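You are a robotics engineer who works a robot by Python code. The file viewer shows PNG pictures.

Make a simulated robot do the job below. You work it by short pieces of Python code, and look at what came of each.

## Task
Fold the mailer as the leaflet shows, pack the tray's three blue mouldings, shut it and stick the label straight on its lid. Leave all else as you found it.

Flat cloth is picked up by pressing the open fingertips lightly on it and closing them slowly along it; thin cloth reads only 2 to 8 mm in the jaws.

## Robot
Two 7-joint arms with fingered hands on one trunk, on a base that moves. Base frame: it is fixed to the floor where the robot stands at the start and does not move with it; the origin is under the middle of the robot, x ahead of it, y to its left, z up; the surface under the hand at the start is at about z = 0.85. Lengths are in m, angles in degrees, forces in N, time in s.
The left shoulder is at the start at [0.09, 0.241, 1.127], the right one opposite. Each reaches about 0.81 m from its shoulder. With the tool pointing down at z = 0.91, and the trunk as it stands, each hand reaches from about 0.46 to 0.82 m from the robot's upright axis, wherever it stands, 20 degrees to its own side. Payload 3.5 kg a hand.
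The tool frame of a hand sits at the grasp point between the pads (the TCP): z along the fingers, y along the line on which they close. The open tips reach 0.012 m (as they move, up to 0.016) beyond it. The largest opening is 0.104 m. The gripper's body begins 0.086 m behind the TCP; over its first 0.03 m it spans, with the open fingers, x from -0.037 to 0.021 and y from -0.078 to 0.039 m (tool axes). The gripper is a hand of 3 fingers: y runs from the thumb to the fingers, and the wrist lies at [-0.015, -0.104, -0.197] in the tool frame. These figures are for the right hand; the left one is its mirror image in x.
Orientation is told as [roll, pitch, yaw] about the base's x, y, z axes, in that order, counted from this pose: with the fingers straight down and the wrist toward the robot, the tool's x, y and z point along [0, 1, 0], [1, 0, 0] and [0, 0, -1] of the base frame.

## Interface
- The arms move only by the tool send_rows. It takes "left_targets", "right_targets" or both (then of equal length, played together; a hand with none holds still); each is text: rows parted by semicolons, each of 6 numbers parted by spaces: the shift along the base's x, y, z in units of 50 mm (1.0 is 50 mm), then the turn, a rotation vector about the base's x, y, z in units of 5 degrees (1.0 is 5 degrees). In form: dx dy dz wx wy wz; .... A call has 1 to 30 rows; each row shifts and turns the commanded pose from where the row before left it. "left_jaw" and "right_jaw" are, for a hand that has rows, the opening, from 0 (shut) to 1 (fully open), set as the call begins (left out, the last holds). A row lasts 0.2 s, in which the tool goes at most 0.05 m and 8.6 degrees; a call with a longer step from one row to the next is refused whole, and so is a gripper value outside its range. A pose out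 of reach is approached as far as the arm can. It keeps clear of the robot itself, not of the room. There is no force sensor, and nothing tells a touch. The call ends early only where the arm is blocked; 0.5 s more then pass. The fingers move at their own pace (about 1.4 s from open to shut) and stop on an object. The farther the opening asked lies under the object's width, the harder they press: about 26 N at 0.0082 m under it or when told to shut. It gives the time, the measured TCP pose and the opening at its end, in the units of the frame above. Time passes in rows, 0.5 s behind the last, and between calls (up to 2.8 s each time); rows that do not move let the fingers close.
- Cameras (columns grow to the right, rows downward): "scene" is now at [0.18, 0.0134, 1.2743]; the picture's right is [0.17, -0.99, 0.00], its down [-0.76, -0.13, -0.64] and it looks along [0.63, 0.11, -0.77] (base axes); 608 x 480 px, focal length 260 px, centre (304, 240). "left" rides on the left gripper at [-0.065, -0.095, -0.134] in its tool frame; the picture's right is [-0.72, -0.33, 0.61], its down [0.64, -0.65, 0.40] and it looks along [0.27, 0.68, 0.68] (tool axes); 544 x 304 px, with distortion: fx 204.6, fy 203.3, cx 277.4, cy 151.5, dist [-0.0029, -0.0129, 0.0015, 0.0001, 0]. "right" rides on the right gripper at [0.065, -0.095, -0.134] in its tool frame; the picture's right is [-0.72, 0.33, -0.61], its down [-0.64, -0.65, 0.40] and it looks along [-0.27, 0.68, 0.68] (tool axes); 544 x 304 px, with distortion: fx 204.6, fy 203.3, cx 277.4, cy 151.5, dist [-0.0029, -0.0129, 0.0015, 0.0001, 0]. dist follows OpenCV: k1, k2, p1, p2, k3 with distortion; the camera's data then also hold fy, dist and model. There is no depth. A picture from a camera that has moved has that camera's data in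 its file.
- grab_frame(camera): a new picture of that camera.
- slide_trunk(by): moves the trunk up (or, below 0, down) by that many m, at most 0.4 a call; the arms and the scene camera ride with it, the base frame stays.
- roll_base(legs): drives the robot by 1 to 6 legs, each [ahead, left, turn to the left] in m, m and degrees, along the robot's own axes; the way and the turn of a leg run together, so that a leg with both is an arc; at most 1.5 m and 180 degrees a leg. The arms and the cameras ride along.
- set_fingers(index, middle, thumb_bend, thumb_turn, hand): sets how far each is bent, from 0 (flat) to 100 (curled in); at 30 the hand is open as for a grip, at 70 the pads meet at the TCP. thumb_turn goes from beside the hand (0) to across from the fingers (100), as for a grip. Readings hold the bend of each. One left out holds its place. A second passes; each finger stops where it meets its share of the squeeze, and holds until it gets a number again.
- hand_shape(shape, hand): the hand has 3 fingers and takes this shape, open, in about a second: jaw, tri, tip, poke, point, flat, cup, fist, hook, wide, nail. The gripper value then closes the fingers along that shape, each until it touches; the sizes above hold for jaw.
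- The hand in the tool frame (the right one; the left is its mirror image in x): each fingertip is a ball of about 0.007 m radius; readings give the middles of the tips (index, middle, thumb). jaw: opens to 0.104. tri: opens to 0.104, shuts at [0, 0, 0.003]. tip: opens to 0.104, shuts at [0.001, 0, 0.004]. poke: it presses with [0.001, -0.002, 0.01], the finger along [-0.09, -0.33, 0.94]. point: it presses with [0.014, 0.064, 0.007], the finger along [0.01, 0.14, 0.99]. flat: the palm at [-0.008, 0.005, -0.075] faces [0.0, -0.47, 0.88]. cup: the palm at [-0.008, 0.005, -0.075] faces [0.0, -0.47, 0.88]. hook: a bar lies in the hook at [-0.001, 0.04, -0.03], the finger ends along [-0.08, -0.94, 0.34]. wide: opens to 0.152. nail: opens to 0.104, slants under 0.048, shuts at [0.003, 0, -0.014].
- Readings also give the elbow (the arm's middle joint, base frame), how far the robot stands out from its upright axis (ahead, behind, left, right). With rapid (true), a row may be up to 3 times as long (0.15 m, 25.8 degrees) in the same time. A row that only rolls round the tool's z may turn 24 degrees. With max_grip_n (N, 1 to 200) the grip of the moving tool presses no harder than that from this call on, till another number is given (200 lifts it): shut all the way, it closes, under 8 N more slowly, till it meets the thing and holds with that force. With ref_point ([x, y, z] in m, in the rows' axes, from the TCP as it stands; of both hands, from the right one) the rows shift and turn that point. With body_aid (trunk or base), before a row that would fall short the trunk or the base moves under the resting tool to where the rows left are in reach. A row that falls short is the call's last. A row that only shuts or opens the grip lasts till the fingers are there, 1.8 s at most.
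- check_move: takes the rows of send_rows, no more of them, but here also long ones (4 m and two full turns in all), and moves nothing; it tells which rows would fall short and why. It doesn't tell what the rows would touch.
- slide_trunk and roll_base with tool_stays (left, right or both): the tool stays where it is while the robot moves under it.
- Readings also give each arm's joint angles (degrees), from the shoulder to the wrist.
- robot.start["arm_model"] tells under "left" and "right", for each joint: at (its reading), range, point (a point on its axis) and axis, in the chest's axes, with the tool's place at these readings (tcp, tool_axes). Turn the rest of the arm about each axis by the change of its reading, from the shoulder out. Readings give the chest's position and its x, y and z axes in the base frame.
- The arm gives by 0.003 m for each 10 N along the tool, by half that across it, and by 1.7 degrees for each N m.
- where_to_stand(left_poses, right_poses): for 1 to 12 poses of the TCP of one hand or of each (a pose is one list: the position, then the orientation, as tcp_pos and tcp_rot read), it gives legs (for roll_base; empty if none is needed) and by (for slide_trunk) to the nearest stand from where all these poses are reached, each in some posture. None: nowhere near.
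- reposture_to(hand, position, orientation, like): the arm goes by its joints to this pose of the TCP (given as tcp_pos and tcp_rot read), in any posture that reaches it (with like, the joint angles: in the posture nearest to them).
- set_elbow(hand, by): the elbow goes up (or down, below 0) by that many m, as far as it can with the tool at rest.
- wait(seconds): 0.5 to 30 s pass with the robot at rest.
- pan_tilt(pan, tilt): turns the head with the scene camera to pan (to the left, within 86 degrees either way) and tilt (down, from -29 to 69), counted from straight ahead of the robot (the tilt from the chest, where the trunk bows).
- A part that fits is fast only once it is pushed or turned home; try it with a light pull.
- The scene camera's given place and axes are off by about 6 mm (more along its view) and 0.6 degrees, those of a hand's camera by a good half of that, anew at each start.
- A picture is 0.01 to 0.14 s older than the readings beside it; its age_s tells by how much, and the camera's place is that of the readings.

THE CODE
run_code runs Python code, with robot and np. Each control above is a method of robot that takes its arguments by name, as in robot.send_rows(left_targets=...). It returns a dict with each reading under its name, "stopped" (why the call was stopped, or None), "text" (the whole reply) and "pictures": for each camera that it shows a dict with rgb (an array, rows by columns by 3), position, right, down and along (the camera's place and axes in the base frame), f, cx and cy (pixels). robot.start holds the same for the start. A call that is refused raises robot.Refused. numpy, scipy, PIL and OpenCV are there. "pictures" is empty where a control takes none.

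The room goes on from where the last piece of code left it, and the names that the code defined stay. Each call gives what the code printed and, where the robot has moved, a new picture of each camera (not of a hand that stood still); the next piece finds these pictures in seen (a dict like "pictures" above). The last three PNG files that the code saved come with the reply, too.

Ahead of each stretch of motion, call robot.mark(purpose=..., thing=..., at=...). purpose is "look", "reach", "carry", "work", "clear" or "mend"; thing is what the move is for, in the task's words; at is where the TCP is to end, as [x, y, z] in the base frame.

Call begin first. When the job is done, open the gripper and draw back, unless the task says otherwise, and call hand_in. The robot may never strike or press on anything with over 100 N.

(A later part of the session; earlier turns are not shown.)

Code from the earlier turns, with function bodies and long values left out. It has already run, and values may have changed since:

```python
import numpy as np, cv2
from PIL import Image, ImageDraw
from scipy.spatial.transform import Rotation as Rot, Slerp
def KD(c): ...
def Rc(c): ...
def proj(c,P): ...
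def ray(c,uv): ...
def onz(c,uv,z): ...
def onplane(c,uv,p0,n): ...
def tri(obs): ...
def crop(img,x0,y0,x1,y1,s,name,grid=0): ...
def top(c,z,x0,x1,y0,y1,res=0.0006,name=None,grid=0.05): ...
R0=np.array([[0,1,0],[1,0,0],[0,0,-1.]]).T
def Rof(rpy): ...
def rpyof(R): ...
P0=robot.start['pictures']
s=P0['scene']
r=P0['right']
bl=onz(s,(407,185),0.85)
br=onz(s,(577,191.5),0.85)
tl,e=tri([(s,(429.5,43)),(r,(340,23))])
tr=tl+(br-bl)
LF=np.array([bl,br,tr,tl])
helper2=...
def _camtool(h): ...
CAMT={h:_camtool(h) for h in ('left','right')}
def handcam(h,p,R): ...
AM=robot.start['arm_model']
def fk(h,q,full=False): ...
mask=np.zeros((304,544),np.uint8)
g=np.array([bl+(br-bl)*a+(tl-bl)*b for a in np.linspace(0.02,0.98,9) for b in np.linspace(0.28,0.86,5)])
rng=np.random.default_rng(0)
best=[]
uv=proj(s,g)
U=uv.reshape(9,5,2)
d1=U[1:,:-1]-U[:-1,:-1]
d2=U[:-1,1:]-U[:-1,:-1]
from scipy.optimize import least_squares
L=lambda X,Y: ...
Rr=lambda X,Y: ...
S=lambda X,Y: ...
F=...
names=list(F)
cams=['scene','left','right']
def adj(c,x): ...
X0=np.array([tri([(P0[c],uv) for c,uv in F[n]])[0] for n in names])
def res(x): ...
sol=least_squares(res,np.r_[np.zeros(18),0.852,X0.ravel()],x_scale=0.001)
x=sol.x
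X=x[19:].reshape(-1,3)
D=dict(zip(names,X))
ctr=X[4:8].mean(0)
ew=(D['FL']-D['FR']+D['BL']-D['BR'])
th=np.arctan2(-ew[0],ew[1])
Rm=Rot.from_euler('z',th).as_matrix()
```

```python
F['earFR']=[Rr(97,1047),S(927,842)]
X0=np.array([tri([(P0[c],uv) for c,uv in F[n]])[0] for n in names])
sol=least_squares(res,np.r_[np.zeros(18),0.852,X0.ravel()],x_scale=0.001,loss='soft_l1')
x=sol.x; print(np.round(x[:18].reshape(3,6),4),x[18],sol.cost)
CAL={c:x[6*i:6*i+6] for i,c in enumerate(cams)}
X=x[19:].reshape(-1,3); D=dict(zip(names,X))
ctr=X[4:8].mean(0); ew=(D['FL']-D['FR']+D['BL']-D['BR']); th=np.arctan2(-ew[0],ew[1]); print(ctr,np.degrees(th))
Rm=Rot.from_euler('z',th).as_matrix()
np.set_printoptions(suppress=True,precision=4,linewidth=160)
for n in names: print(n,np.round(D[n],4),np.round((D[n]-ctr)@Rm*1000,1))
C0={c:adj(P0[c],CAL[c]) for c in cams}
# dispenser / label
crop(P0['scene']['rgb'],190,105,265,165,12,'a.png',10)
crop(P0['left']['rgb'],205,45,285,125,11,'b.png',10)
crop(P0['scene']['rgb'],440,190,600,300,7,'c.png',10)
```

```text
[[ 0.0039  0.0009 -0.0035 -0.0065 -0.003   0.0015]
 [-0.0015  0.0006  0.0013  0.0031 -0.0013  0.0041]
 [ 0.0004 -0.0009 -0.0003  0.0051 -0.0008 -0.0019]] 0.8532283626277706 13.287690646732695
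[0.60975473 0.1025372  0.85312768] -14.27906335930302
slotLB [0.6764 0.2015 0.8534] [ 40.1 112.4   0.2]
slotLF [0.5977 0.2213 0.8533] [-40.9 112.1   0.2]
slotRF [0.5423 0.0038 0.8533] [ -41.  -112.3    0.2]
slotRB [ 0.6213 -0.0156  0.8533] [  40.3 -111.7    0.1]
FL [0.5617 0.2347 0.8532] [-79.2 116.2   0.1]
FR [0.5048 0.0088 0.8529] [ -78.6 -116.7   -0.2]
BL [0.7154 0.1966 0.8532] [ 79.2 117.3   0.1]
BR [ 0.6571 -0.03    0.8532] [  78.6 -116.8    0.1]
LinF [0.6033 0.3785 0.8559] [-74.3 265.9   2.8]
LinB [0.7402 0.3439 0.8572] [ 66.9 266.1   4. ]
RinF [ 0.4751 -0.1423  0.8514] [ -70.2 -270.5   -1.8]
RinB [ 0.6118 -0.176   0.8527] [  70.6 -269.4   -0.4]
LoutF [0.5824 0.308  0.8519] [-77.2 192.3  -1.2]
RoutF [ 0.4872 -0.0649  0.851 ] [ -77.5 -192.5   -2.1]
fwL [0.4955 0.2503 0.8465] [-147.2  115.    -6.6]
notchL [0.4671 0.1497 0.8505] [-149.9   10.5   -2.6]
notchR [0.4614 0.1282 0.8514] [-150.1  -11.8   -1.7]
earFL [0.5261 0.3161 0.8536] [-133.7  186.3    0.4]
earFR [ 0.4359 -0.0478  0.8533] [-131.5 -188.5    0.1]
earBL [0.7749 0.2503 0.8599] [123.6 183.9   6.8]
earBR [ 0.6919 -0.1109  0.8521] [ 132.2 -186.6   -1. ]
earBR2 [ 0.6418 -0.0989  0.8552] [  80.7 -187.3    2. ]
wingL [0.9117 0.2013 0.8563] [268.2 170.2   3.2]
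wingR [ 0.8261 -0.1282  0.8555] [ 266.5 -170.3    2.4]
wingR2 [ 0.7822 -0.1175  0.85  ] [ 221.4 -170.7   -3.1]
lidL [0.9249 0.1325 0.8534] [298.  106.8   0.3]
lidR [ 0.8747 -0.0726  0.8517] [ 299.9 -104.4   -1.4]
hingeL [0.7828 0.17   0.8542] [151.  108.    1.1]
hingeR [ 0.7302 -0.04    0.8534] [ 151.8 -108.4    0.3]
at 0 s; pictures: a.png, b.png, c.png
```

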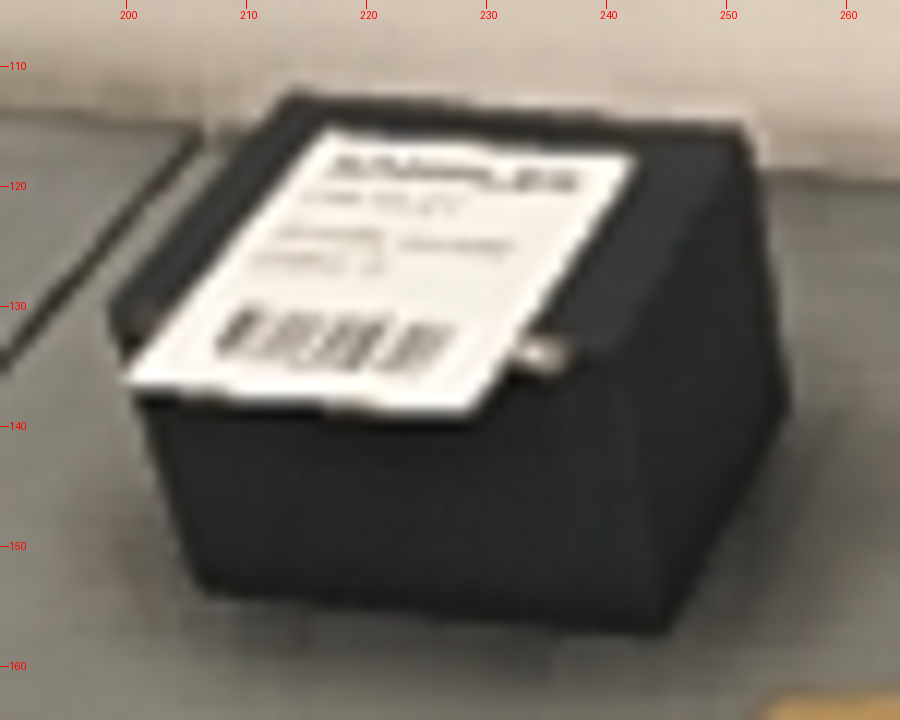

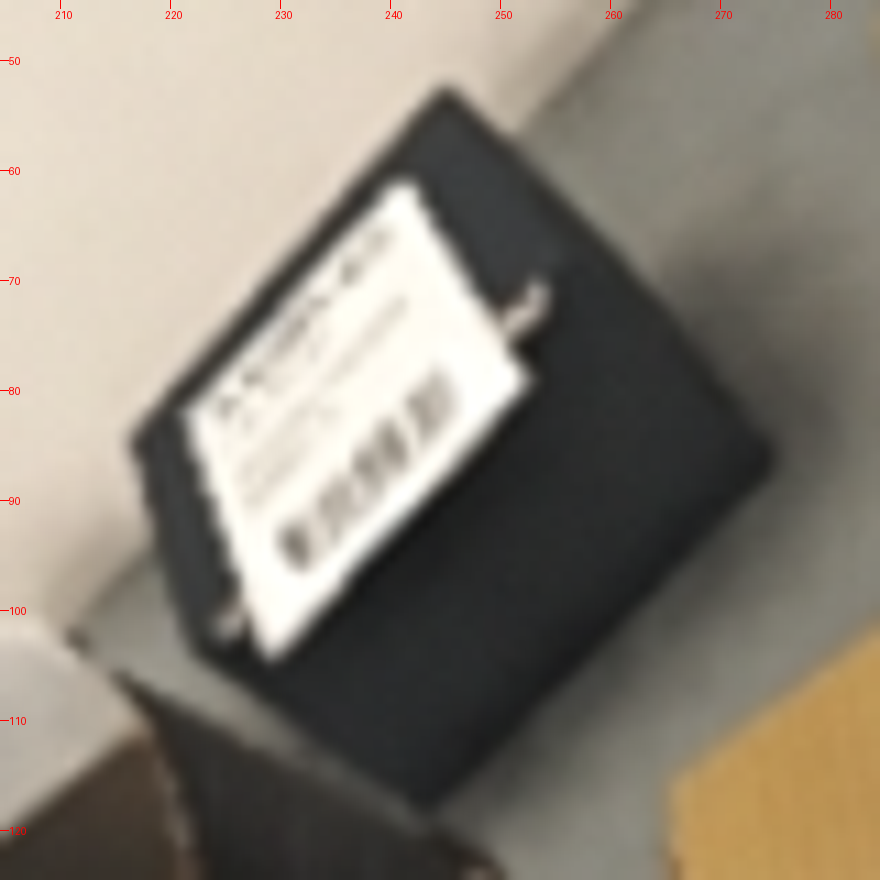

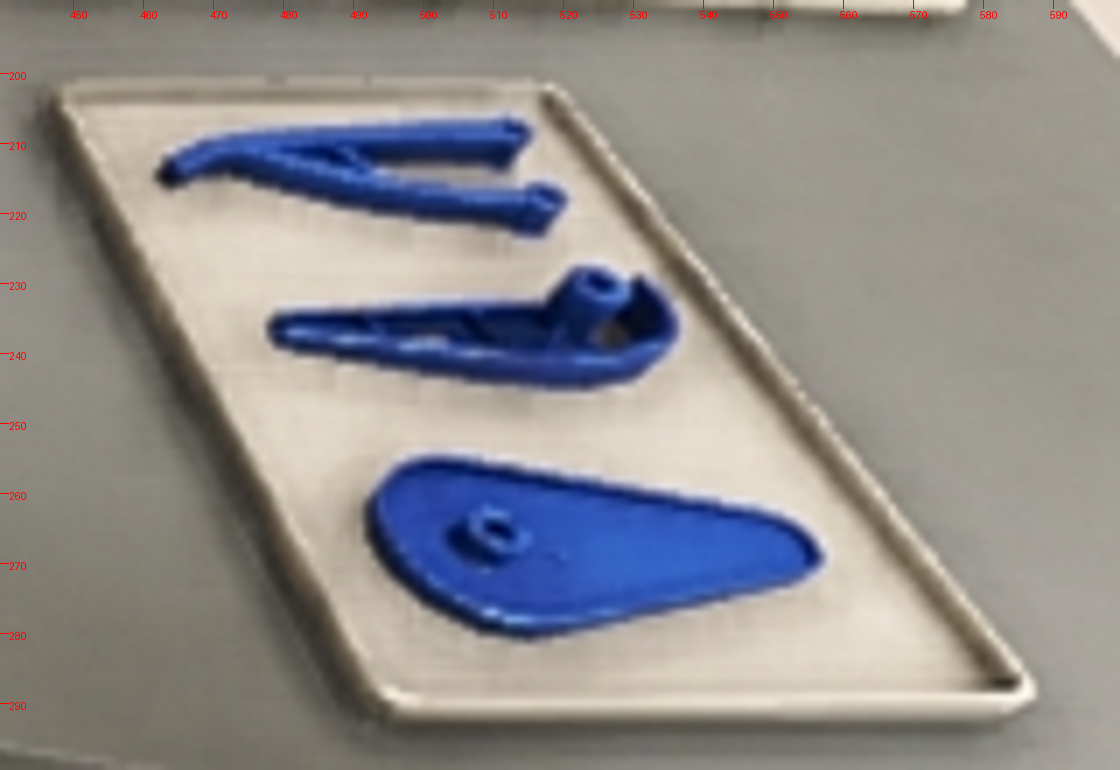

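```python
helper3=r'''
ST={k:v for k,v in robot.start.items() if k!='pictures'}
CMD={h:(np.array(ST[h+'_tcp_pos']),Rof(ST[h+'_tcp_rot'])) for h in ('left','right')}
LOG=[]
def upd(r,sync=False):
    for k,v in r.items():
        if k!='pictures': ST[k]=v
    if sync:
        for h in (('left','right') if sync is True else [sync]): CMD[h]=meas(h)
    if r.get('stopped'): print('STOPPED:',r['stopped'])
    return r
def meas(h): return np.array(ST[h+'_tcp_pos']),Rof(ST[h+'_tcp_rot'])
def tips(h):
    p,R=meas(h); return p+np.array(ST[h+'_fingertips'])@R.T
def rows_of(h,poses,start=None):
    p,R=start or CMD[h]; out=[]
    for p1,R1 in poses:
        d=(np.array(p1)-p)/0.05; w=Rot.from_matrix(R1@R.T).as_rotvec(degrees=True)/5
        out.append(' '.join('%.4f'%x for x in np.r_[d,w])); p,R=np.array(p1),R1
    return '; '.join(out)
def ease(n):
    t=np.arange(1,n+1)/n
    return t if n<4 else 0.5*t+0.5*(0.5-0.5*np.cos(np.pi*t))
def path(keys,n=None,step=0.035,rot=6.,smooth=True,es=True):
    """keys: list of (p,R) beginning with the start pose"""
    from scipy.interpolate import PchipInterpolator
    P=np.array([k[0] for k in keys],float); Rs=Rot.from_matrix(np.array([k[1] for k in keys]))
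    d=np.maximum(np.linalg.norm(np.diff(P,axis=0),axis=1)/step,np.degrees((Rs[1:]*Rs[:-1].inv()).magnitude())/rot)+1e-6
    s=np.r_[0,np.cumsum(d)]
    if n is None: n=max(1,int(np.ceil(s[-1]-1e-3)))
    t=np.clip((ease(n) if es else np.arange(1,n+1)/n)*s[-1],0,s[-1])
    Pn=PchipInterpolator(s,P)(t) if smooth and len(keys)>2 else np.stack([np.interp(t,s,P[:,i]) for i in range(3)],1)
    Rn=Slerp(s,Rs)(t).as_matrix()
    return list(zip(Pn,Rn))
def check(left=None,right=None):
    kw={}
    if left: kw['left_targets']=rows_of('left',left)
    if right: kw['right_targets']=rows_of('right',right)
    r=robot.check_move(**kw); return r['text']
def go(left=None,right=None,lj=None,rj=None,show=True,**extra):
    n=max(len(left or []),len(right or []))
    if left: left=list(left)+[left[-1]]*(n-len(left))
    if right: right=list(right)+[right[-1]]*(n-len(right))
    for i in range(0,n,30):
        kw=dict(extra)
        if left: kw['left_targets']=rows_of('left',left[i:i+30])
        if right: kw['right_targets']=rows_of('right',right[i:i+30])
        if lj is not None and i==0: kw['left_jaw']=lj
        if rj is not None and i==0: kw['right_jaw']=rj
        r=robot.send_rows(**kw); upd(r); LOG.append(r['text'])
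        if left: CMD['left']=(np.array(left[i:i+30][-1][0]),left[i:i+30][-1][1])
        if right: CMD['right']=(np.array(right[i:i+30][-1][0]),right[i:i+30][-1][1])
        if r.get('stopped'):
            print(r['text']); break
    if show:
        for h,l in (('left',left),('right',right)):
            if l: rep(h)
    return r
def rep(h):
    p,R=meas(h); c,Rc_=CMD[h]
    print(h,'t',ST['t'],'pos',p,'rpy',ST[h+'_tcp_rot'],'err mm',np.round((p-c)*1000,1),'deg',np.round(Rot.from_matrix(R@Rc_.T).as_rotvec(degrees=True),1),'gap',ST[h+'_finger_gap'],'bend',ST[h+'_bend'],'q',ST[h+'_joint angles'])
def chest(): return np.array(ST['chest position']),np.array(ST['chest axes']).T
def ik(h,p,R,q0=None,ch=None,it=60,marg=3):
    cp,cR=ch or chest(); p=cR.T@(np.array(p)-cp); R=cR.T@R
    rg=np.array(AM[h]['range']); lo=rg[:,0]+marg; hi=rg[:,1]-marg
    q=np.clip(np.array(q0 if q0 is not None else ST[h+'_joint angles'],float),lo,hi)
    for i in range(it):
        pp,RR,pts,axs=fk(h,q,True)
        e=np.r_[p-pp,0.2*Rot.from_matrix(R@RR.T).as_rotvec()]
        if np.linalg.norm(e)<2e-4: break
        J=np.r_[np.cross(axs,pp-pts).T,0.2*axs.T]
        W=np.ones(7)
        for k in range(3):
            Jw=J*W; dq=W*(Jw.T@np.linalg.solve(Jw@Jw.T+1e-4*np.eye(6),e))
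            bad=((q<=lo+1e-6)&(dq<0))|((q>=hi-1e-6)&(dq>0))
            if not bad.any(): break
            W[bad]=0
        m=np.abs(dq).max()
        if m>0.3: dq*=0.3/m
        q=np.clip(q+np.degrees(dq),lo,hi)
    pp,RR,pts,axs=fk(h,q,True)
    return q,np.linalg.norm(p-pp),np.degrees(Rot.from_matrix(R@RR.T).magnitude()),pts@cR.T+cp
def TR(yaw=0,tilt=0,side=0):
    """yaw: heading of tool y about z; tilt>0 fingers swing forward (toward tool y); side>0 fingers swing to the left"""
    return (Rot.from_euler('z',yaw,degrees=True)*Rot.from_euler('x',side,degrees=True)*Rot.from_euler('y',-tilt,degrees=True)).as_matrix()@R0
'''
open('helper3.py','w').write(helper3); exec(helper3)
print(onz(C0['scene'],(220,350),0),onz(C0['scene'],(453,392),0),onz(C0['scene'],(45,318),0),onz(C0['scene'],(40,445),0.3))
print(onz(C0['scene'],(180,261),0.85),onz(C0['right'],(60,272),0.85),onz(C0['left'],(420,168),0.85))
# reach map, robot-aligned coordinates
for name,p in [('front',(0.45,-0.04,0.88)),('front2',(0.55,-0.04,0.90)),('centre',(0.6,-0.02,0.86)),('side',(0.6,-0.27,0.86)),('back',(0.76,-0.15,0.86)),('high',(0.6,-0.1,1.0))]:
    print(name)
    for tilt in (-30,-15,0,15,30,45):
        print('  tilt',tilt,' '.join('%4d:%s'%(yaw,'ok' if (lambda r:r[1]<0.002 and r[2]<1)(ik('right',p,TR(yaw,tilt),q0=[40,40,-10,110,40,-80,40])) else '--') for yaw in range(-60,151,15)))
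```

```text
[0.5072 0.4646 0.    ] [ 0.5081 -0.5827  0.    ] [0.5085 1.3976 0.    ] [0.0885 0.7773 0.3   ]
[0.439  0.3038 0.85  ] [ 0.4433 -0.0826  0.85  ] [0.4506 0.2044 0.85  ]
front
  tilt -30  -60:ok  -45:ok  -30:ok  -15:ok    0:ok   15:ok   30:ok   45:ok   60:ok   75:ok   90:ok  105:ok  120:ok  135:ok  150:ok
  tilt -15  -60:ok  -45:ok  -30:ok  -15:ok    0:ok   15:ok   30:ok   45:ok   60:ok   75:ok   90:ok  105:ok  120:ok  135:ok  150:ok
  tilt 0  -60:--  -45:--  -30:--  -15:ok    0:ok   15:ok   30:ok   45:ok   60:ok   75:ok   90:ok  105:ok  120:ok  135:ok  150:ok
  tilt 15  -60:--  -45:--  -30:ok  -15:ok    0:ok   15:ok   30:ok   45:ok   60:ok   75:ok   90:ok  105:ok  120:ok  135:ok  150:ok
  tilt 30  -60:--  -45:ok  -30:ok  -15:ok    0:ok   15:ok   30:ok   45:ok   60:ok   75:ok   90:ok  105:ok  120:ok  135:ok  150:ok
  tilt 45  -60:--  -45:ok  -30:ok  -15:ok    0:ok   15:ok   30:ok   45:ok   60:ok   75:ok   90:ok  105:ok  120:ok  135:ok  150:--
front2
  tilt -30  -60:ok  -45:ok  -30:ok  -15:ok    0:ok   15:ok   30:ok   45:ok   60:ok   75:ok   90:ok  105:ok  120:ok  135:ok  150:ok
  tilt -15  -60:ok  -45:ok  -30:ok  -15:ok    0:ok   15:ok   30:ok   45:ok   60:ok   75:ok   90:ok  105:ok  120:ok  135:ok  150:ok
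  tilt 0  -60:--  -45:--  -30:--  -15:ok    0:ok   15:ok   30:ok   45:ok   60:ok   75:ok   90:ok  105:ok  120:ok  135:ok  150:ok
  tilt 15  -60:--  -45:--  -30:ok  -15:ok    0:ok   15:ok   30:ok   45:ok   60:ok   75:ok   90:ok  105:ok  120:ok  135:--  150:--
  tilt 30  -60:--  -45:ok  -30:ok  -15:ok    0:ok   15:ok   30:ok   45:ok   60:ok   75:ok   90:ok  105:ok  120:ok  135:--  150:--
  tilt 45  -60:--  -45:ok  -30:ok  -15:ok    0:ok   15:ok   30:ok   45:ok   60:ok   75:ok   90:ok  105:ok  120:--  135:--  150:--
centre
  tilt -30  -60:ok  -45:ok  -30:ok  -15:ok    0:ok   15:ok   30:ok   45:ok   60:ok   75:ok   90:ok  105:ok  120:ok  135:ok  150:ok
  tilt -15  -60:ok  -45:ok  -30:ok  -15:ok    0:ok   15:ok   30:ok   45:ok   60:ok   75:ok   90:ok  105:ok  120:ok  135:--  150:--
  tilt 0  -60:--  -45:ok  -30:ok  -15:ok    0:ok   15:ok   30:ok   45:ok   60:ok   75:ok   90:ok  105:ok  120:--  135:--  150:--
  tilt 15  -60:ok  -45:ok  -30:ok  -15:ok    0:ok   15:ok   30:ok   45:ok   60:ok   75:ok   90:ok  105:ok  120:--  135:--  150:--
  tilt 30  -60:--  -45:ok  -30:ok  -15:ok    0:ok   15:ok   30:ok   45:ok   60:ok   75:ok   90:ok  105:--  120:--  135:--  150:--
  tilt 45  -60:--  -45:ok  -30:ok  -15:ok    0:ok   15:ok   30:ok   45:ok   60:ok   75:ok   90:ok  105:--  120:--  135:--  150:--
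side
  tilt -30  -60:ok  -45:ok  -30:ok  -15:ok    0:ok   15:ok   30:ok   45:ok   60:ok   75:ok   90:ok  105:ok  120:ok  135:ok  150:ok
  tilt -15  -60:ok  -45:ok  -30:ok  -15:ok    0:ok   15:ok   30:ok   45:ok   60:ok   75:ok   90:ok  105:ok  120:ok  135:ok  150:ok
  tilt 0  -60:ok  -45:ok  -30:ok  -15:ok    0:ok   15:ok   30:ok   45:ok   60:ok   75:ok   90:ok  105:ok  120:--  135:--  150:--
  tilt 15  -60:ok  -45:ok  -30:ok  -15:ok    0:ok   15:ok   30:ok   45:ok   60:ok   75:ok   90:ok  105:--  120:--  135:--  150:--
  tilt 30  -60:ok  -45:ok  -30:ok  -15:ok    0:ok   15:ok   30:ok   45:ok   60:ok   75:ok   90:ok  105:--  120:--  135:--  150:--
  tilt 45  -60:ok  -45:ok  -30:ok  -15:ok    0:ok   15:ok   30:ok   45:ok   60:ok   75:ok   90:--  105:--  120:--  135:--  150:--
back
  tilt -30  -60:--  -45:--  -30:--  -15:--    0:--   15:--   30:--   45:--   60:--   75:--   90:--  105:--  120:--  135:--  150:--
  tilt -15  -60:--  -45:--  -30:--  -15:--    0:--   15:--   30:--   45:--   60:--   75:--   90:--  105:--  120:--  135:--  150:--
  tilt 0  -60:--  -45:--  -30:--  -15:ok    0:ok   15:ok   30:--   45:--   60:--   75:--   90:--  105:--  120:--  135:--  150:--
  tilt 15  -60:--  -45:--  -30:ok  -15:ok    0:ok   15:ok   30:ok   45:ok   60:--   75:--   90:--  105:--  120:--  135:--  150:--
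  tilt 30  -60:--  -45:ok  -30:ok  -15:ok    0:ok   15:ok   30:ok   45:ok   60:--   75:--   90:--  105:--  120:--  135:--  150:--
  tilt 45  -60:--  -45:--  -30:ok  -15:ok    0:ok   15:ok   30:ok   45:ok   60:--   75:--   90:--  105:--  120:--  135:--  150:--
high
  tilt -30  -60:ok  -45:ok  -30:ok  -15:ok    0:ok   15:ok   30:ok   45:ok   60:ok   75:ok   90:ok  105:ok  120:ok  135:ok  150:ok
  tilt -15  -60:ok  -45:ok  -30:ok  -15:ok    0:ok   15:ok   30:ok   45:ok   60:ok   75:ok   90:ok  105:ok  120:ok  135:ok  150:ok
  tilt 0  -60:ok  -45:ok  -30:ok  -15:ok    0:ok   15:ok   30:ok   45:ok   60:ok   75:ok   90:ok  105:ok  120:ok  135:--  150:--
  tilt 15  -60:--  -45:--  -30:ok  -15:ok    0:ok   15:ok   30:ok   45:ok   60:ok   75:ok   90:ok  105:ok  120:--  135:--  150:--
  tilt 30  -60:--  -45:ok  -30:ok  -15:ok    0:ok   15:ok   30:ok   45:ok   60:ok   75:ok   90:ok  105:ok  120:--  135:--  150:--
  tilt 45  -60:ok  -45:ok  -30:ok  -15:ok    0:ok   15:ok   30:ok   45:ok   60:ok   75:ok   90:ok  105:ok  120:--  135:--  150:--
at 0 s; pictures: none, as the robot has not moved
```

```python
tgt=(np.array([0.42,-0.10,0.93]),TR(30,15))
pr=path([CMD['right'],tgt])
print(len(pr),check(right=pr))
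print(ik('right',*tgt))
robot.mark(purpose='look',thing='leaflet',at=tgt[0].tolist())
go(right=pr)
r=upd(robot.pan_tilt(pan=2,tilt=44)); print(r['text'])
pl=robot.grab_frame(camera='scene'); print(pl.keys())
```

```text
6 right hand would fall short: row 5, 6 (row 5: joint 4 at its end (1 is at the shoulder); short by 0.011 m and 2.0 degrees; the last pose is in reach with the trunk moved by 0.05 m; with body_aid the robot looks for a place from which the rows are in reach)
right fingertips at the last pose, as now bent (base frame): [[0.466, -0.067, 0.942], [0.475, -0.081, 0.942], [0.37, -0.129, 0.913]]
(array([ 52.7887,  39.3338, -43.3895, 141.    ,  39.6796, -87.49  ,  40.7367]), np.float64(0.020193368306112517), np.float64(5.010242346874181), array([[ 0.0905, -0.1736,  1.1267],
       [ 0.0905, -0.2406,  1.1267],
       [ 0.137 , -0.298 ,  1.0743],
       [ 0.2691, -0.4165,  0.9565],
       [ 0.3081, -0.3425,  0.9983],
       [ 0.3319, -0.1859,  1.1021],
       [ 0.3659, -0.1636,  1.0651]]))
right t 1.8 pos [ 0.4438 -0.1143  0.954 ] rpy [0.7, -12.3, 24.6] err mm [ 23.8 -14.3  24. ] deg [-0.6  2.7 -5.2] gap 0.1035 bend [30.0, 30.0, 30.0, 97.0] q [64.8, 45.9, -51.7, 143.8, 40.6, -88.0, 54.1]
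t: 2.8
left_tcp_pos: [0.4487, 0.3129, 0.9956]
left_tcp_rot: [0.0, 0.1, -0.1]
left_finger_gap: 0.104
left_shape: jaw
left_bend: [30.0, 30.0, 30.0, 97.0]
left_fingertips: [[-0.0058, 0.0585, 0.003], [0.0109, 0.0589, 0.0042], [-0.0001, -0.0597, 0.0014]]
left_joint angles: [45.8, 48.4, -2.2, 134.7, 55.0, -114.7, 36.8]
left_elbow: [0.2276, 0.467, 0.9777]
right_tcp_pos: [0.4435, -0.1148, 0.9541]
right_tcp_rot: [0.8, -12.2, 24.6]
right_finger_gap: 0.1035
right_shape: jaw
right_bend: [30.0, 30.0, 30.0, 97.0]
right_fingertips: [[0.0057, 0.058, 0.0028], [-0.011, 0.0595, 0.004], [-0.0001, -0.0592, 0.0021]]
right_joint angles: [64.8, 46.0, -51.7, 143.8, 40.7, -87.9, 54.2]
right_elbow: [0.2821, -0.4373, 1.006]
trunk travel left (down, up): [-0.225, 0.529]
robot x, y, heading: [0.001, -0.0003, 0.0]
stands out: [0.525, 0.24, 0.542, 0.516]
chest position: [0.0704, -0.0003, 1.1316]
chest axes: [[0.9809, 0.0, -0.1946], [0.0, 1.0, 0.0], [0.1946, 0.0, 0.9809]]
head pan, tilt: [2.1, 44.1]
dict_keys(['stopped', 'text', 'taken', 'pictures'])
at 3 s; pictures: scene, right
```

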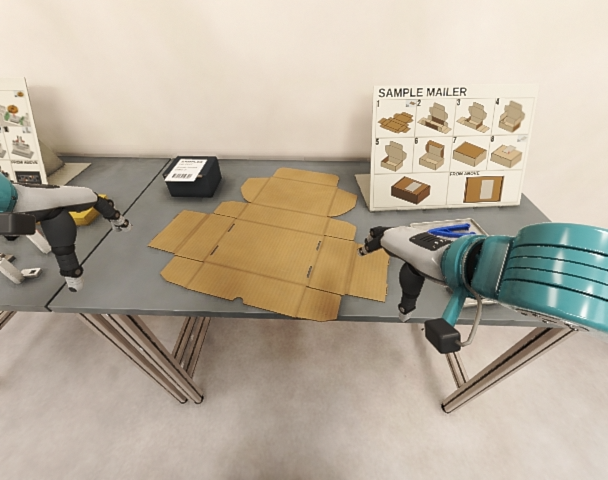

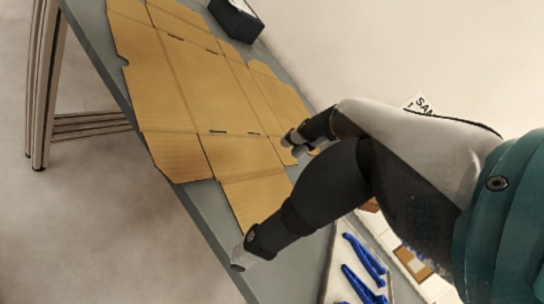

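```python
CMD['right']=meas('right')
ims=[robot.grab_frame(camera='scene')['pictures']['scene'] for i in range(8)]
avg=np.mean([i['rgb'] for i in ims],0).astype(np.uint8)
S1=dict(ims[0]);S1['rgb']=avg
def sharp(im,s):
    big=cv2.resize(im,None,fx=s,fy=s,interpolation=cv2.INTER_LANCZOS4); return big
Image.fromarray(sharp(avg[95:137,372:456],15)).save('a.png')
Image.fromarray(sharp(avg[95:137,452:536],15)).save('b.png')
Image.fromarray(sharp(avg[133:210,368:532],8)).save('c.png')
```

```text
at 3 s; pictures: a.png, b.png, c.png
```

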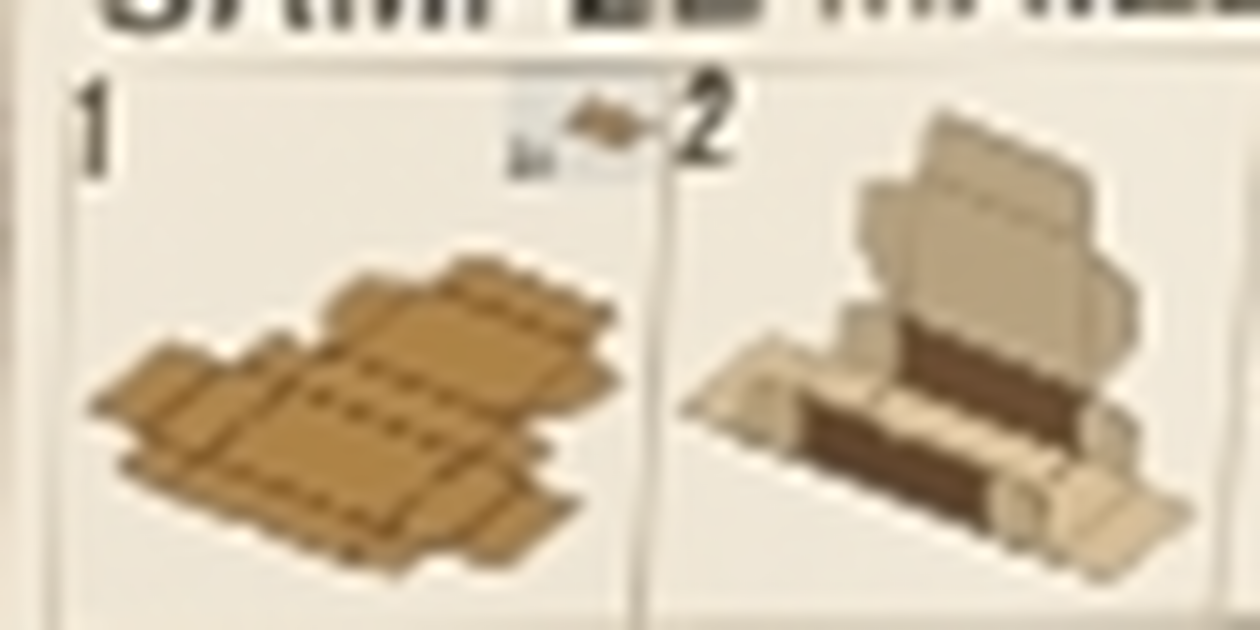

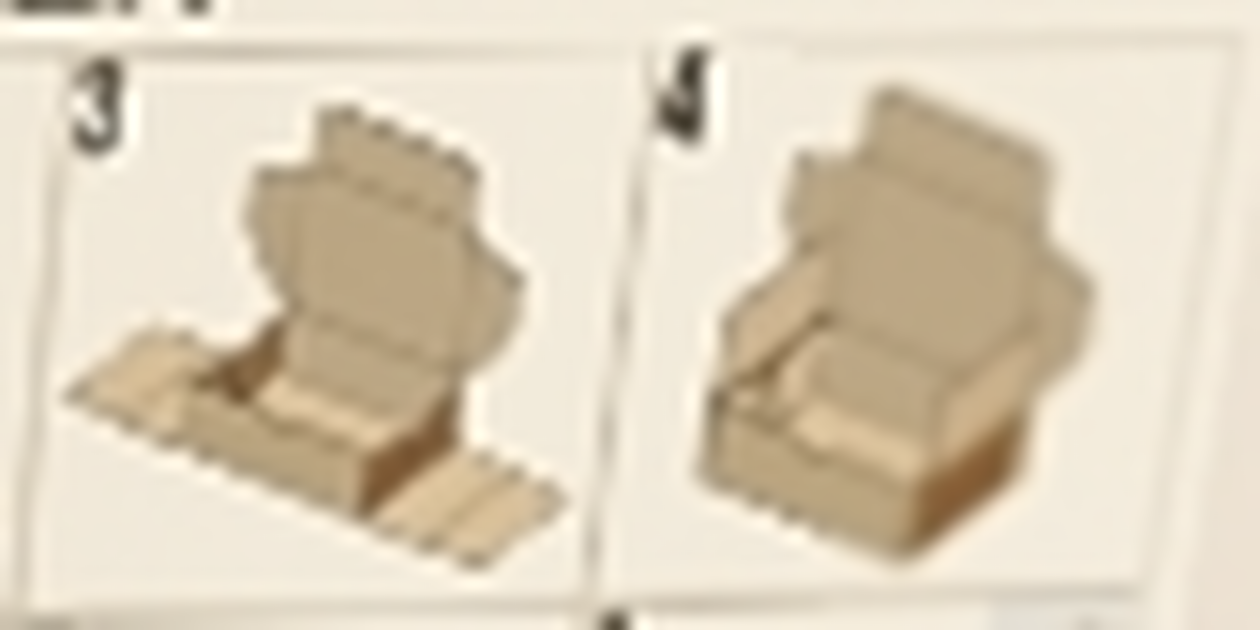

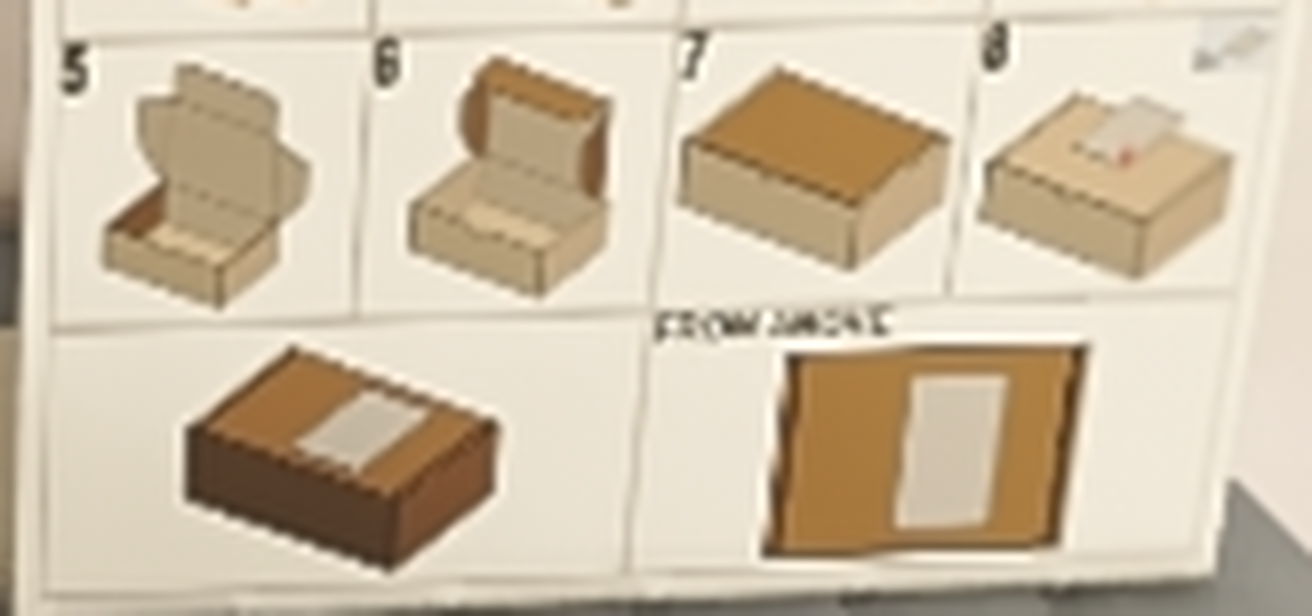

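```python
Sj=S1; Rj=seen['right']; STj=dict(ST)
robot.mark(purpose='reach',thing='mailer front wall',at=[0.47,0.10,0.87])
r=upd(robot.hand_shape(shape='nail',hand='right')); print(r['text'])
s=robot.grab_frame(camera='scene')['pictures']['scene']; rr=robot.grab_frame(camera='right')['pictures']['right']
crop(s['rgb'],345,210,505,360,7,'a.png',10)
crop(rr['rgb'],210,80,480,290,4.5,'b.png',20)
crop(seen['scene']['rgb'],0,170,150,300,7,'c.png',10)
```

```text
t: 3.7
left_tcp_pos: [0.4487, 0.3129, 0.9956]
left_tcp_rot: [0.0, 0.1, -0.1]
left_finger_gap: 0.104
left_shape: jaw
left_bend: [30.0, 30.0, 30.0, 97.0]
left_fingertips: [[-0.0058, 0.0585, 0.003], [0.0109, 0.0589, 0.0042], [-0.0001, -0.0597, 0.0014]]
left_joint angles: [45.8, 48.4, -2.2, 134.7, 55.0, -114.7, 36.8]
left_elbow: [0.2276, 0.467, 0.9777]
right_tcp_pos: [0.4435, -0.1147, 0.9541]
right_tcp_rot: [0.7, -12.2, 24.6]
right_finger_gap: 0.0979
right_shape: nail
right_bend: [31.0, 90.0, 30.0, 97.0]
right_fingertips: [[0.0004, 0.0578, 0.0018], [-0.0095, -0.003, -0.0426], [-0.0001, -0.0592, 0.0021]]
right_joint angles: [64.8, 46.0, -51.7, 143.8, 40.7, -87.9, 54.2]
right_elbow: [0.2821, -0.4373, 1.006]
trunk travel left (down, up): [-0.225, 0.529]
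robot x, y, heading: [0.001, -0.0003, 0.0]
stands out: [0.525, 0.24, 0.542, 0.516]
chest position: [0.0703, -0.0003, 1.1316]
chest axes: [[0.9809, 0.0, -0.1946], [0.0, 1.0, 0.0], [0.1946, 0.0, 0.9809]]
head pan, tilt: [2.1, 44.1]
at 5 s; pictures: scene, right, a.png, b.png, c.png
```

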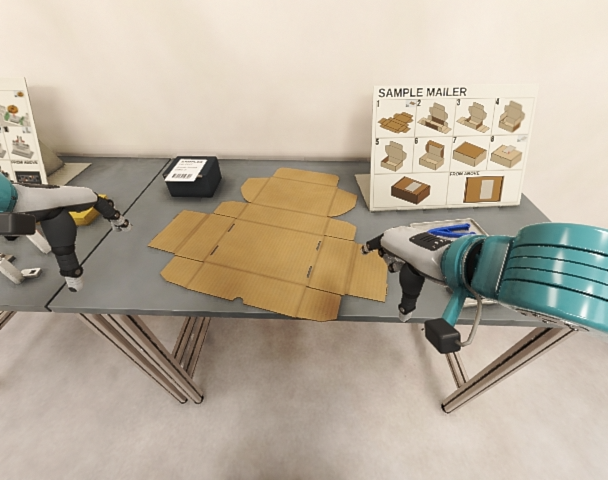

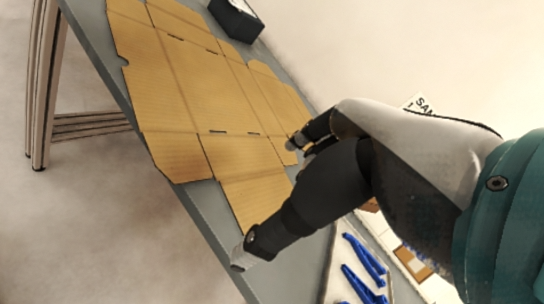

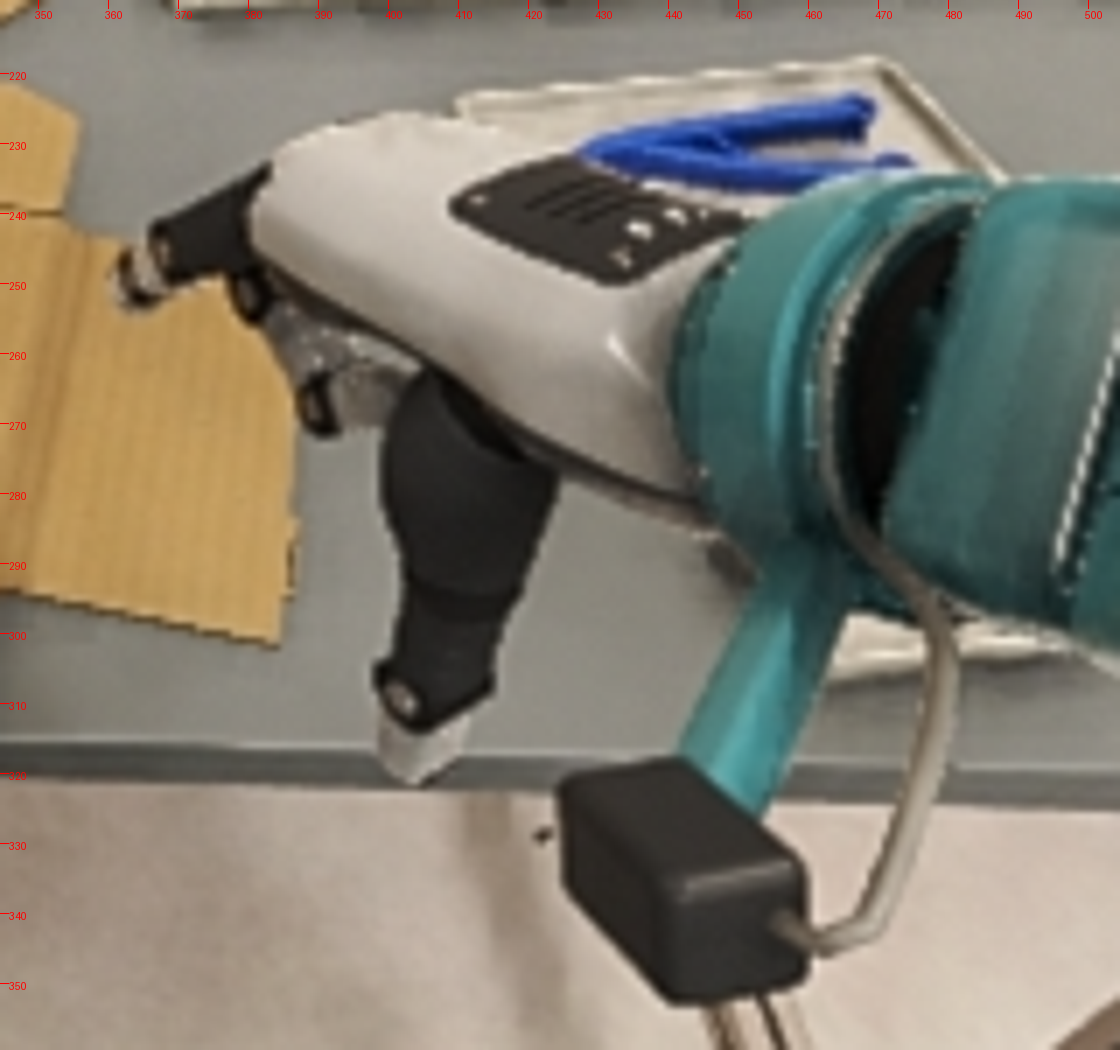

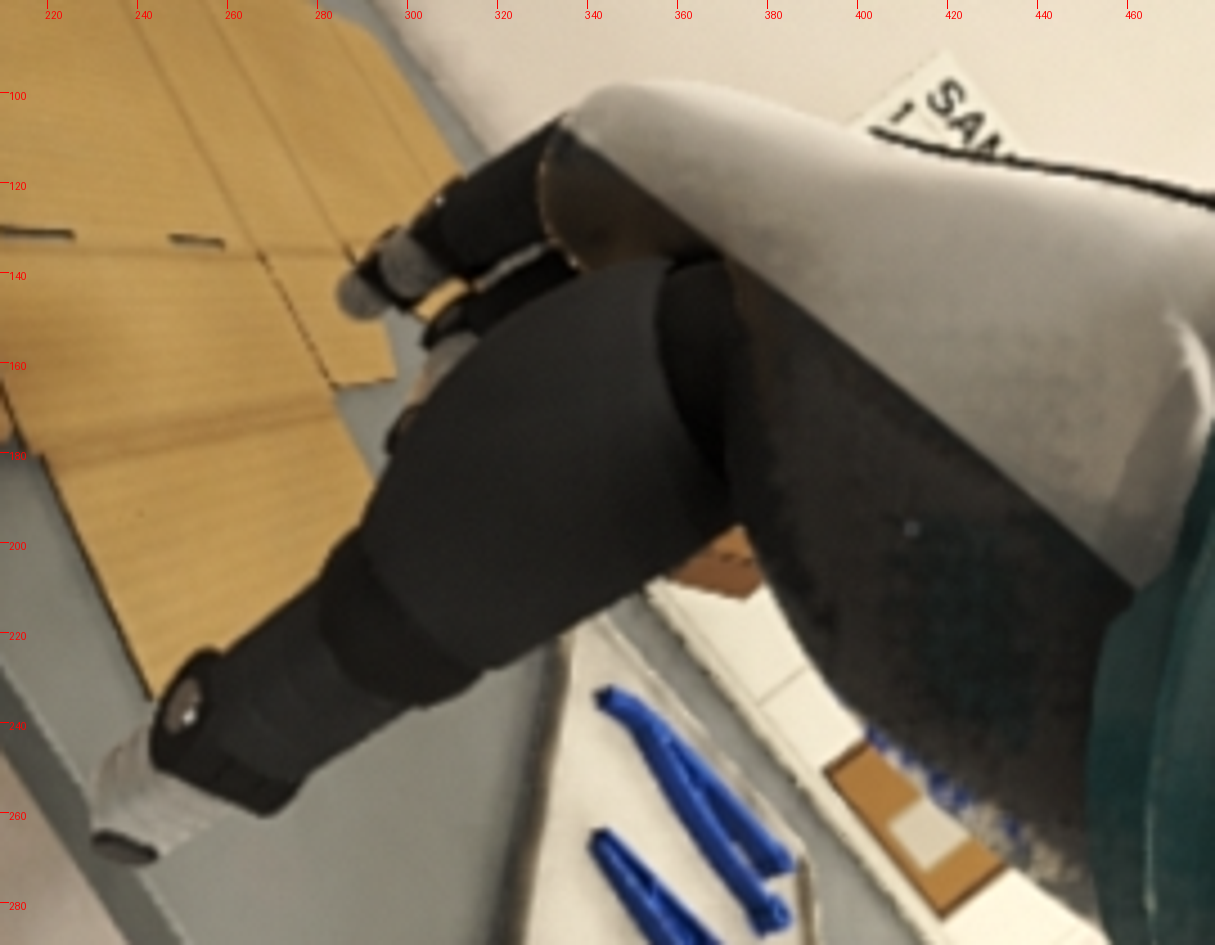

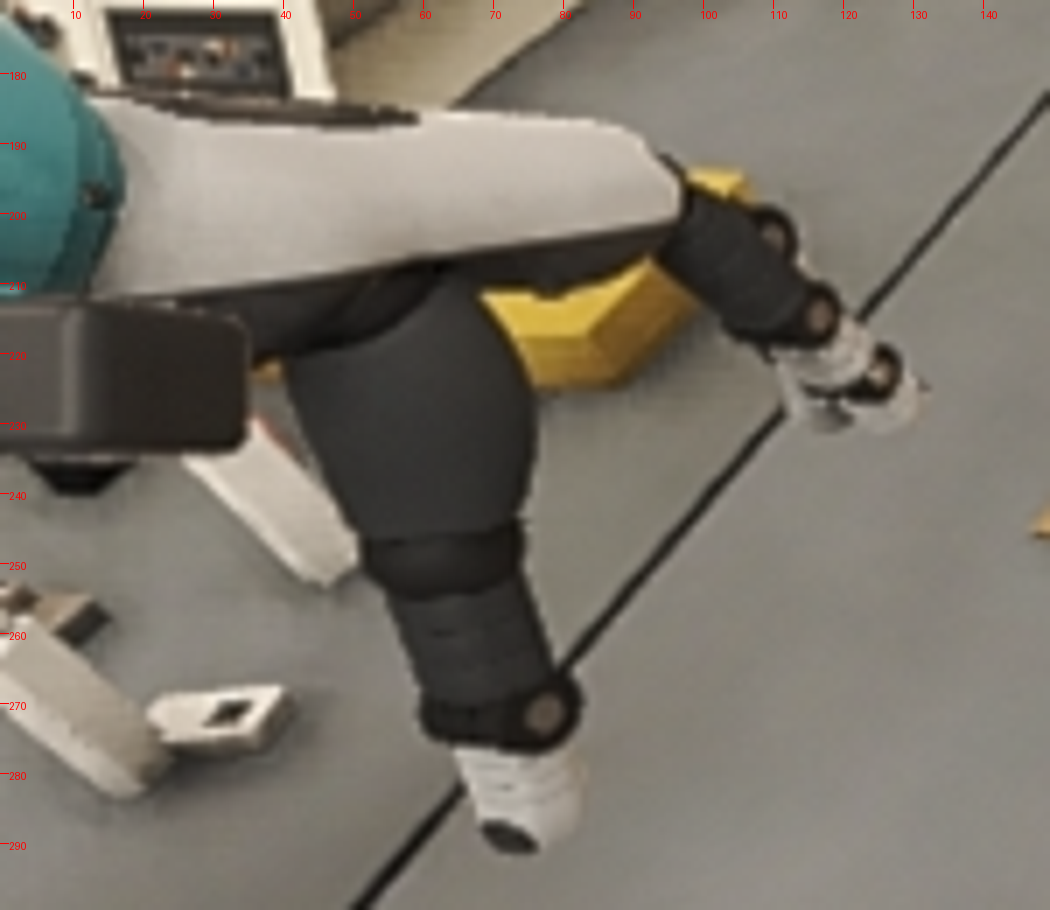

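```python
def intool(c,h,st,cal=None):
    if cal is not None: c=adj(c,cal)
    p=np.array(st[h+'_tcp_pos']);R=Rof(st[h+'_tcp_rot'])
    o=R.T@(c['position']-p)
    def f(uv):
        d=R.T@ray(c,uv); oo=o.copy()
        if h=='left': d[0]*=-1; oo[0]*=-1
        return oo,d
    return f
def trir(rs):
    A=np.zeros((3,3));b=np.zeros(3)
    for o,d in rs:
        M=np.eye(3)-np.outer(d,d);A+=M;b+=M@o
    P=np.linalg.solve(A,b); return np.round(P*1000,1),[round(np.linalg.norm(np.cross(P-o,d))*1000,1) for o,d in rs]
cr=intool(rr,'right',ST); cs=intool(s,'right',ST,CAL['scene']); cl=intool(s,'left',ST,CAL['scene']); c0=intool(P0['scene'],'right',robot.start,CAL['scene'])
b=lambda X,Y:cr((210+X/4.5-.5,80+Y/4.5-.5)); a=lambda X,Y:cs((345+X/7-.5,210+Y/7-.5)); l=lambda X,Y:cl((X/7-.5,170+Y/7-.5)); z=lambda X,Y:c0((390+X/5-.5,20+Y/5-.5))
print('thumb IP cap',trir([b(183,704),a(401,696),l(545,713),z(487,706)]))
print('thumb nail c',trir([b(124,846),l(510,836),z(502,807)]))
print('thumb ball',trir([b(128,812),l(535,812),z(495,787)]))
print('thumb MCP',trir([b(385,610),a(465,590),l(442,555),z(582,555)]))
print('thumb bulge',trir([b(560,440),a(470,475),l(410,410),z(612,440)]))
print('thumb base',trir([b(690,330),a(495,410),l(385,300),z(660,320)]))
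print('index PIP cap',trir([l(819,315),z(402,458)]))
print('index DIP cap',trir([l(881,372),z(363,533)]))
print('index MCP',trir([l(680,215),z(505,335),b(570,190),a(270,210)]))
print('cam housing',trir([a(680,880),z(640,120)]))
def tp(c,h,st,P):
    p=np.array(st[h+'_tcp_pos']);R=Rof(st[h+'_tcp_rot']); return proj(c,p+R@np.array(P))
print((tp(rr,'right',ST,ST['right_fingertips'][2])-[210,80]+.5)*4.5,(tp(rr,'right',ST,ST['right_fingertips'][0])-[210,80]+.5)*4.5)
print((tp(adj(s,CAL['scene']),'left',ST,ST['left_fingertips'][2])-[0,170]+.5)*7,(tp(adj(s,CAL['scene']),'left',ST,ST['left_fingertips'][0])-[0,170]+.5)*7)
print((tp(C0['scene'],'right',robot.start,robot.start['right_fingertips'][2])-[390,20]+.5)*5,(tp(C0['scene'],'right',robot.start,robot.start['right_fingertips'][0])-[390,20]+.5)*5)
```

```text
thumb IP cap (array([ 10.6, -50.4, -19. ]), [np.float64(2.2), np.float64(1.6), np.float64(3.4), np.float64(1.2)])
thumb nail c (array([ -0.6, -63.3,   1.6]), [np.float64(2.3), np.float64(3.0), np.float64(1.2)])
thumb ball (array([  2.4, -59.8,  -1.3]), [np.float64(2.0), np.float64(2.2), np.float64(0.5)])
thumb MCP (array([  8.3, -43.6, -54.6]), [np.float64(3.2), np.float64(2.0), np.float64(2.8), np.float64(1.7)])
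thumb bulge (array([  9.6, -30.6, -77.2]), [np.float64(4.9), np.float64(2.1), np.float64(4.0), np.float64(3.0)])
thumb base (array([ 14.1, -27.7, -98.1]), [np.float64(3.7), np.float64(1.5), np.float64(1.8), np.float64(3.5)])
index PIP cap (array([ 19.3,  40. , -40.6]), [np.float64(1.7), np.float64(1.7)])
index DIP cap (array([ 15.1,  51.1, -14.5]), [np.float64(2.6), np.float64(2.6)])
index MCP (array([ 11.1,  32.9, -72.2]), [np.float64(1.4), np.float64(2.1), np.float64(2.8), np.float64(1.3)])
cam housing (array([  70.2, -103.2, -147.3]), [np.float64(1.5), np.float64(1.5)])
[133.4244 833.2078] [361.7235 311.8886]
[546.3552 815.3665] [903.5204 415.1179]
[499.5445 796.1874] [371.8389 572.1291]
at 5 s; pictures: none, as the robot has not moved
```

```python
crop(P0['scene']['rgb'],0,400,400,480,3,'a.png',20)
robot.mark(purpose='look',thing='floor beside the base',at=ST['right_tcp_pos'])
r=upd(robot.pan_tilt(pan=55,tilt=65))
```

```text
at 7 s; pictures: scene, a.png
```

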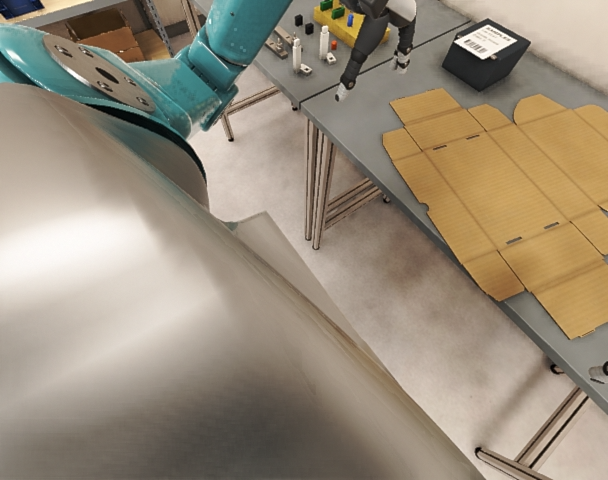

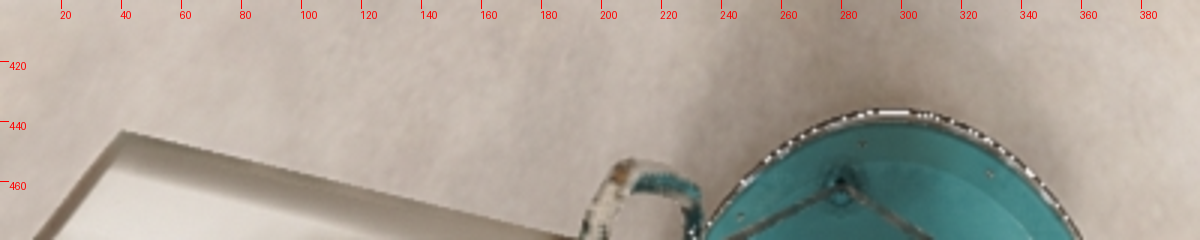

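```python
s=seen['scene']; print(s['position'],P0['scene']['position'])
print(tri([(s,(267,212)),(P0['scene'],(40,443))]))
print(ray(s,(267,212)),ray(P0['scene'],(40,443)))
print(onz(s,(267,212),0),onz(s,(320,300),0),onz(s,(215,215),0),onz(s,(316,248),0))
crop(s['rgb'],170,170,420,400,4,'a.png',20)
```

```text
[0.1366 0.0517 1.2565] [0.18   0.0134 1.2743]
(array([0.1646, 0.1288, 1.1274]), [array([-0.1, -1.9]), array([1.6, 1.9])])
[ 0.1796  0.4989 -0.8478] [-0.0795  0.6198 -0.7807]
[0.4028 0.7911 0.    ] [0.353 0.226 0.   ] [0.1556 0.9411 0.    ] [0.4978 0.4564 0.    ]
at 7 s; pictures: a.png
```

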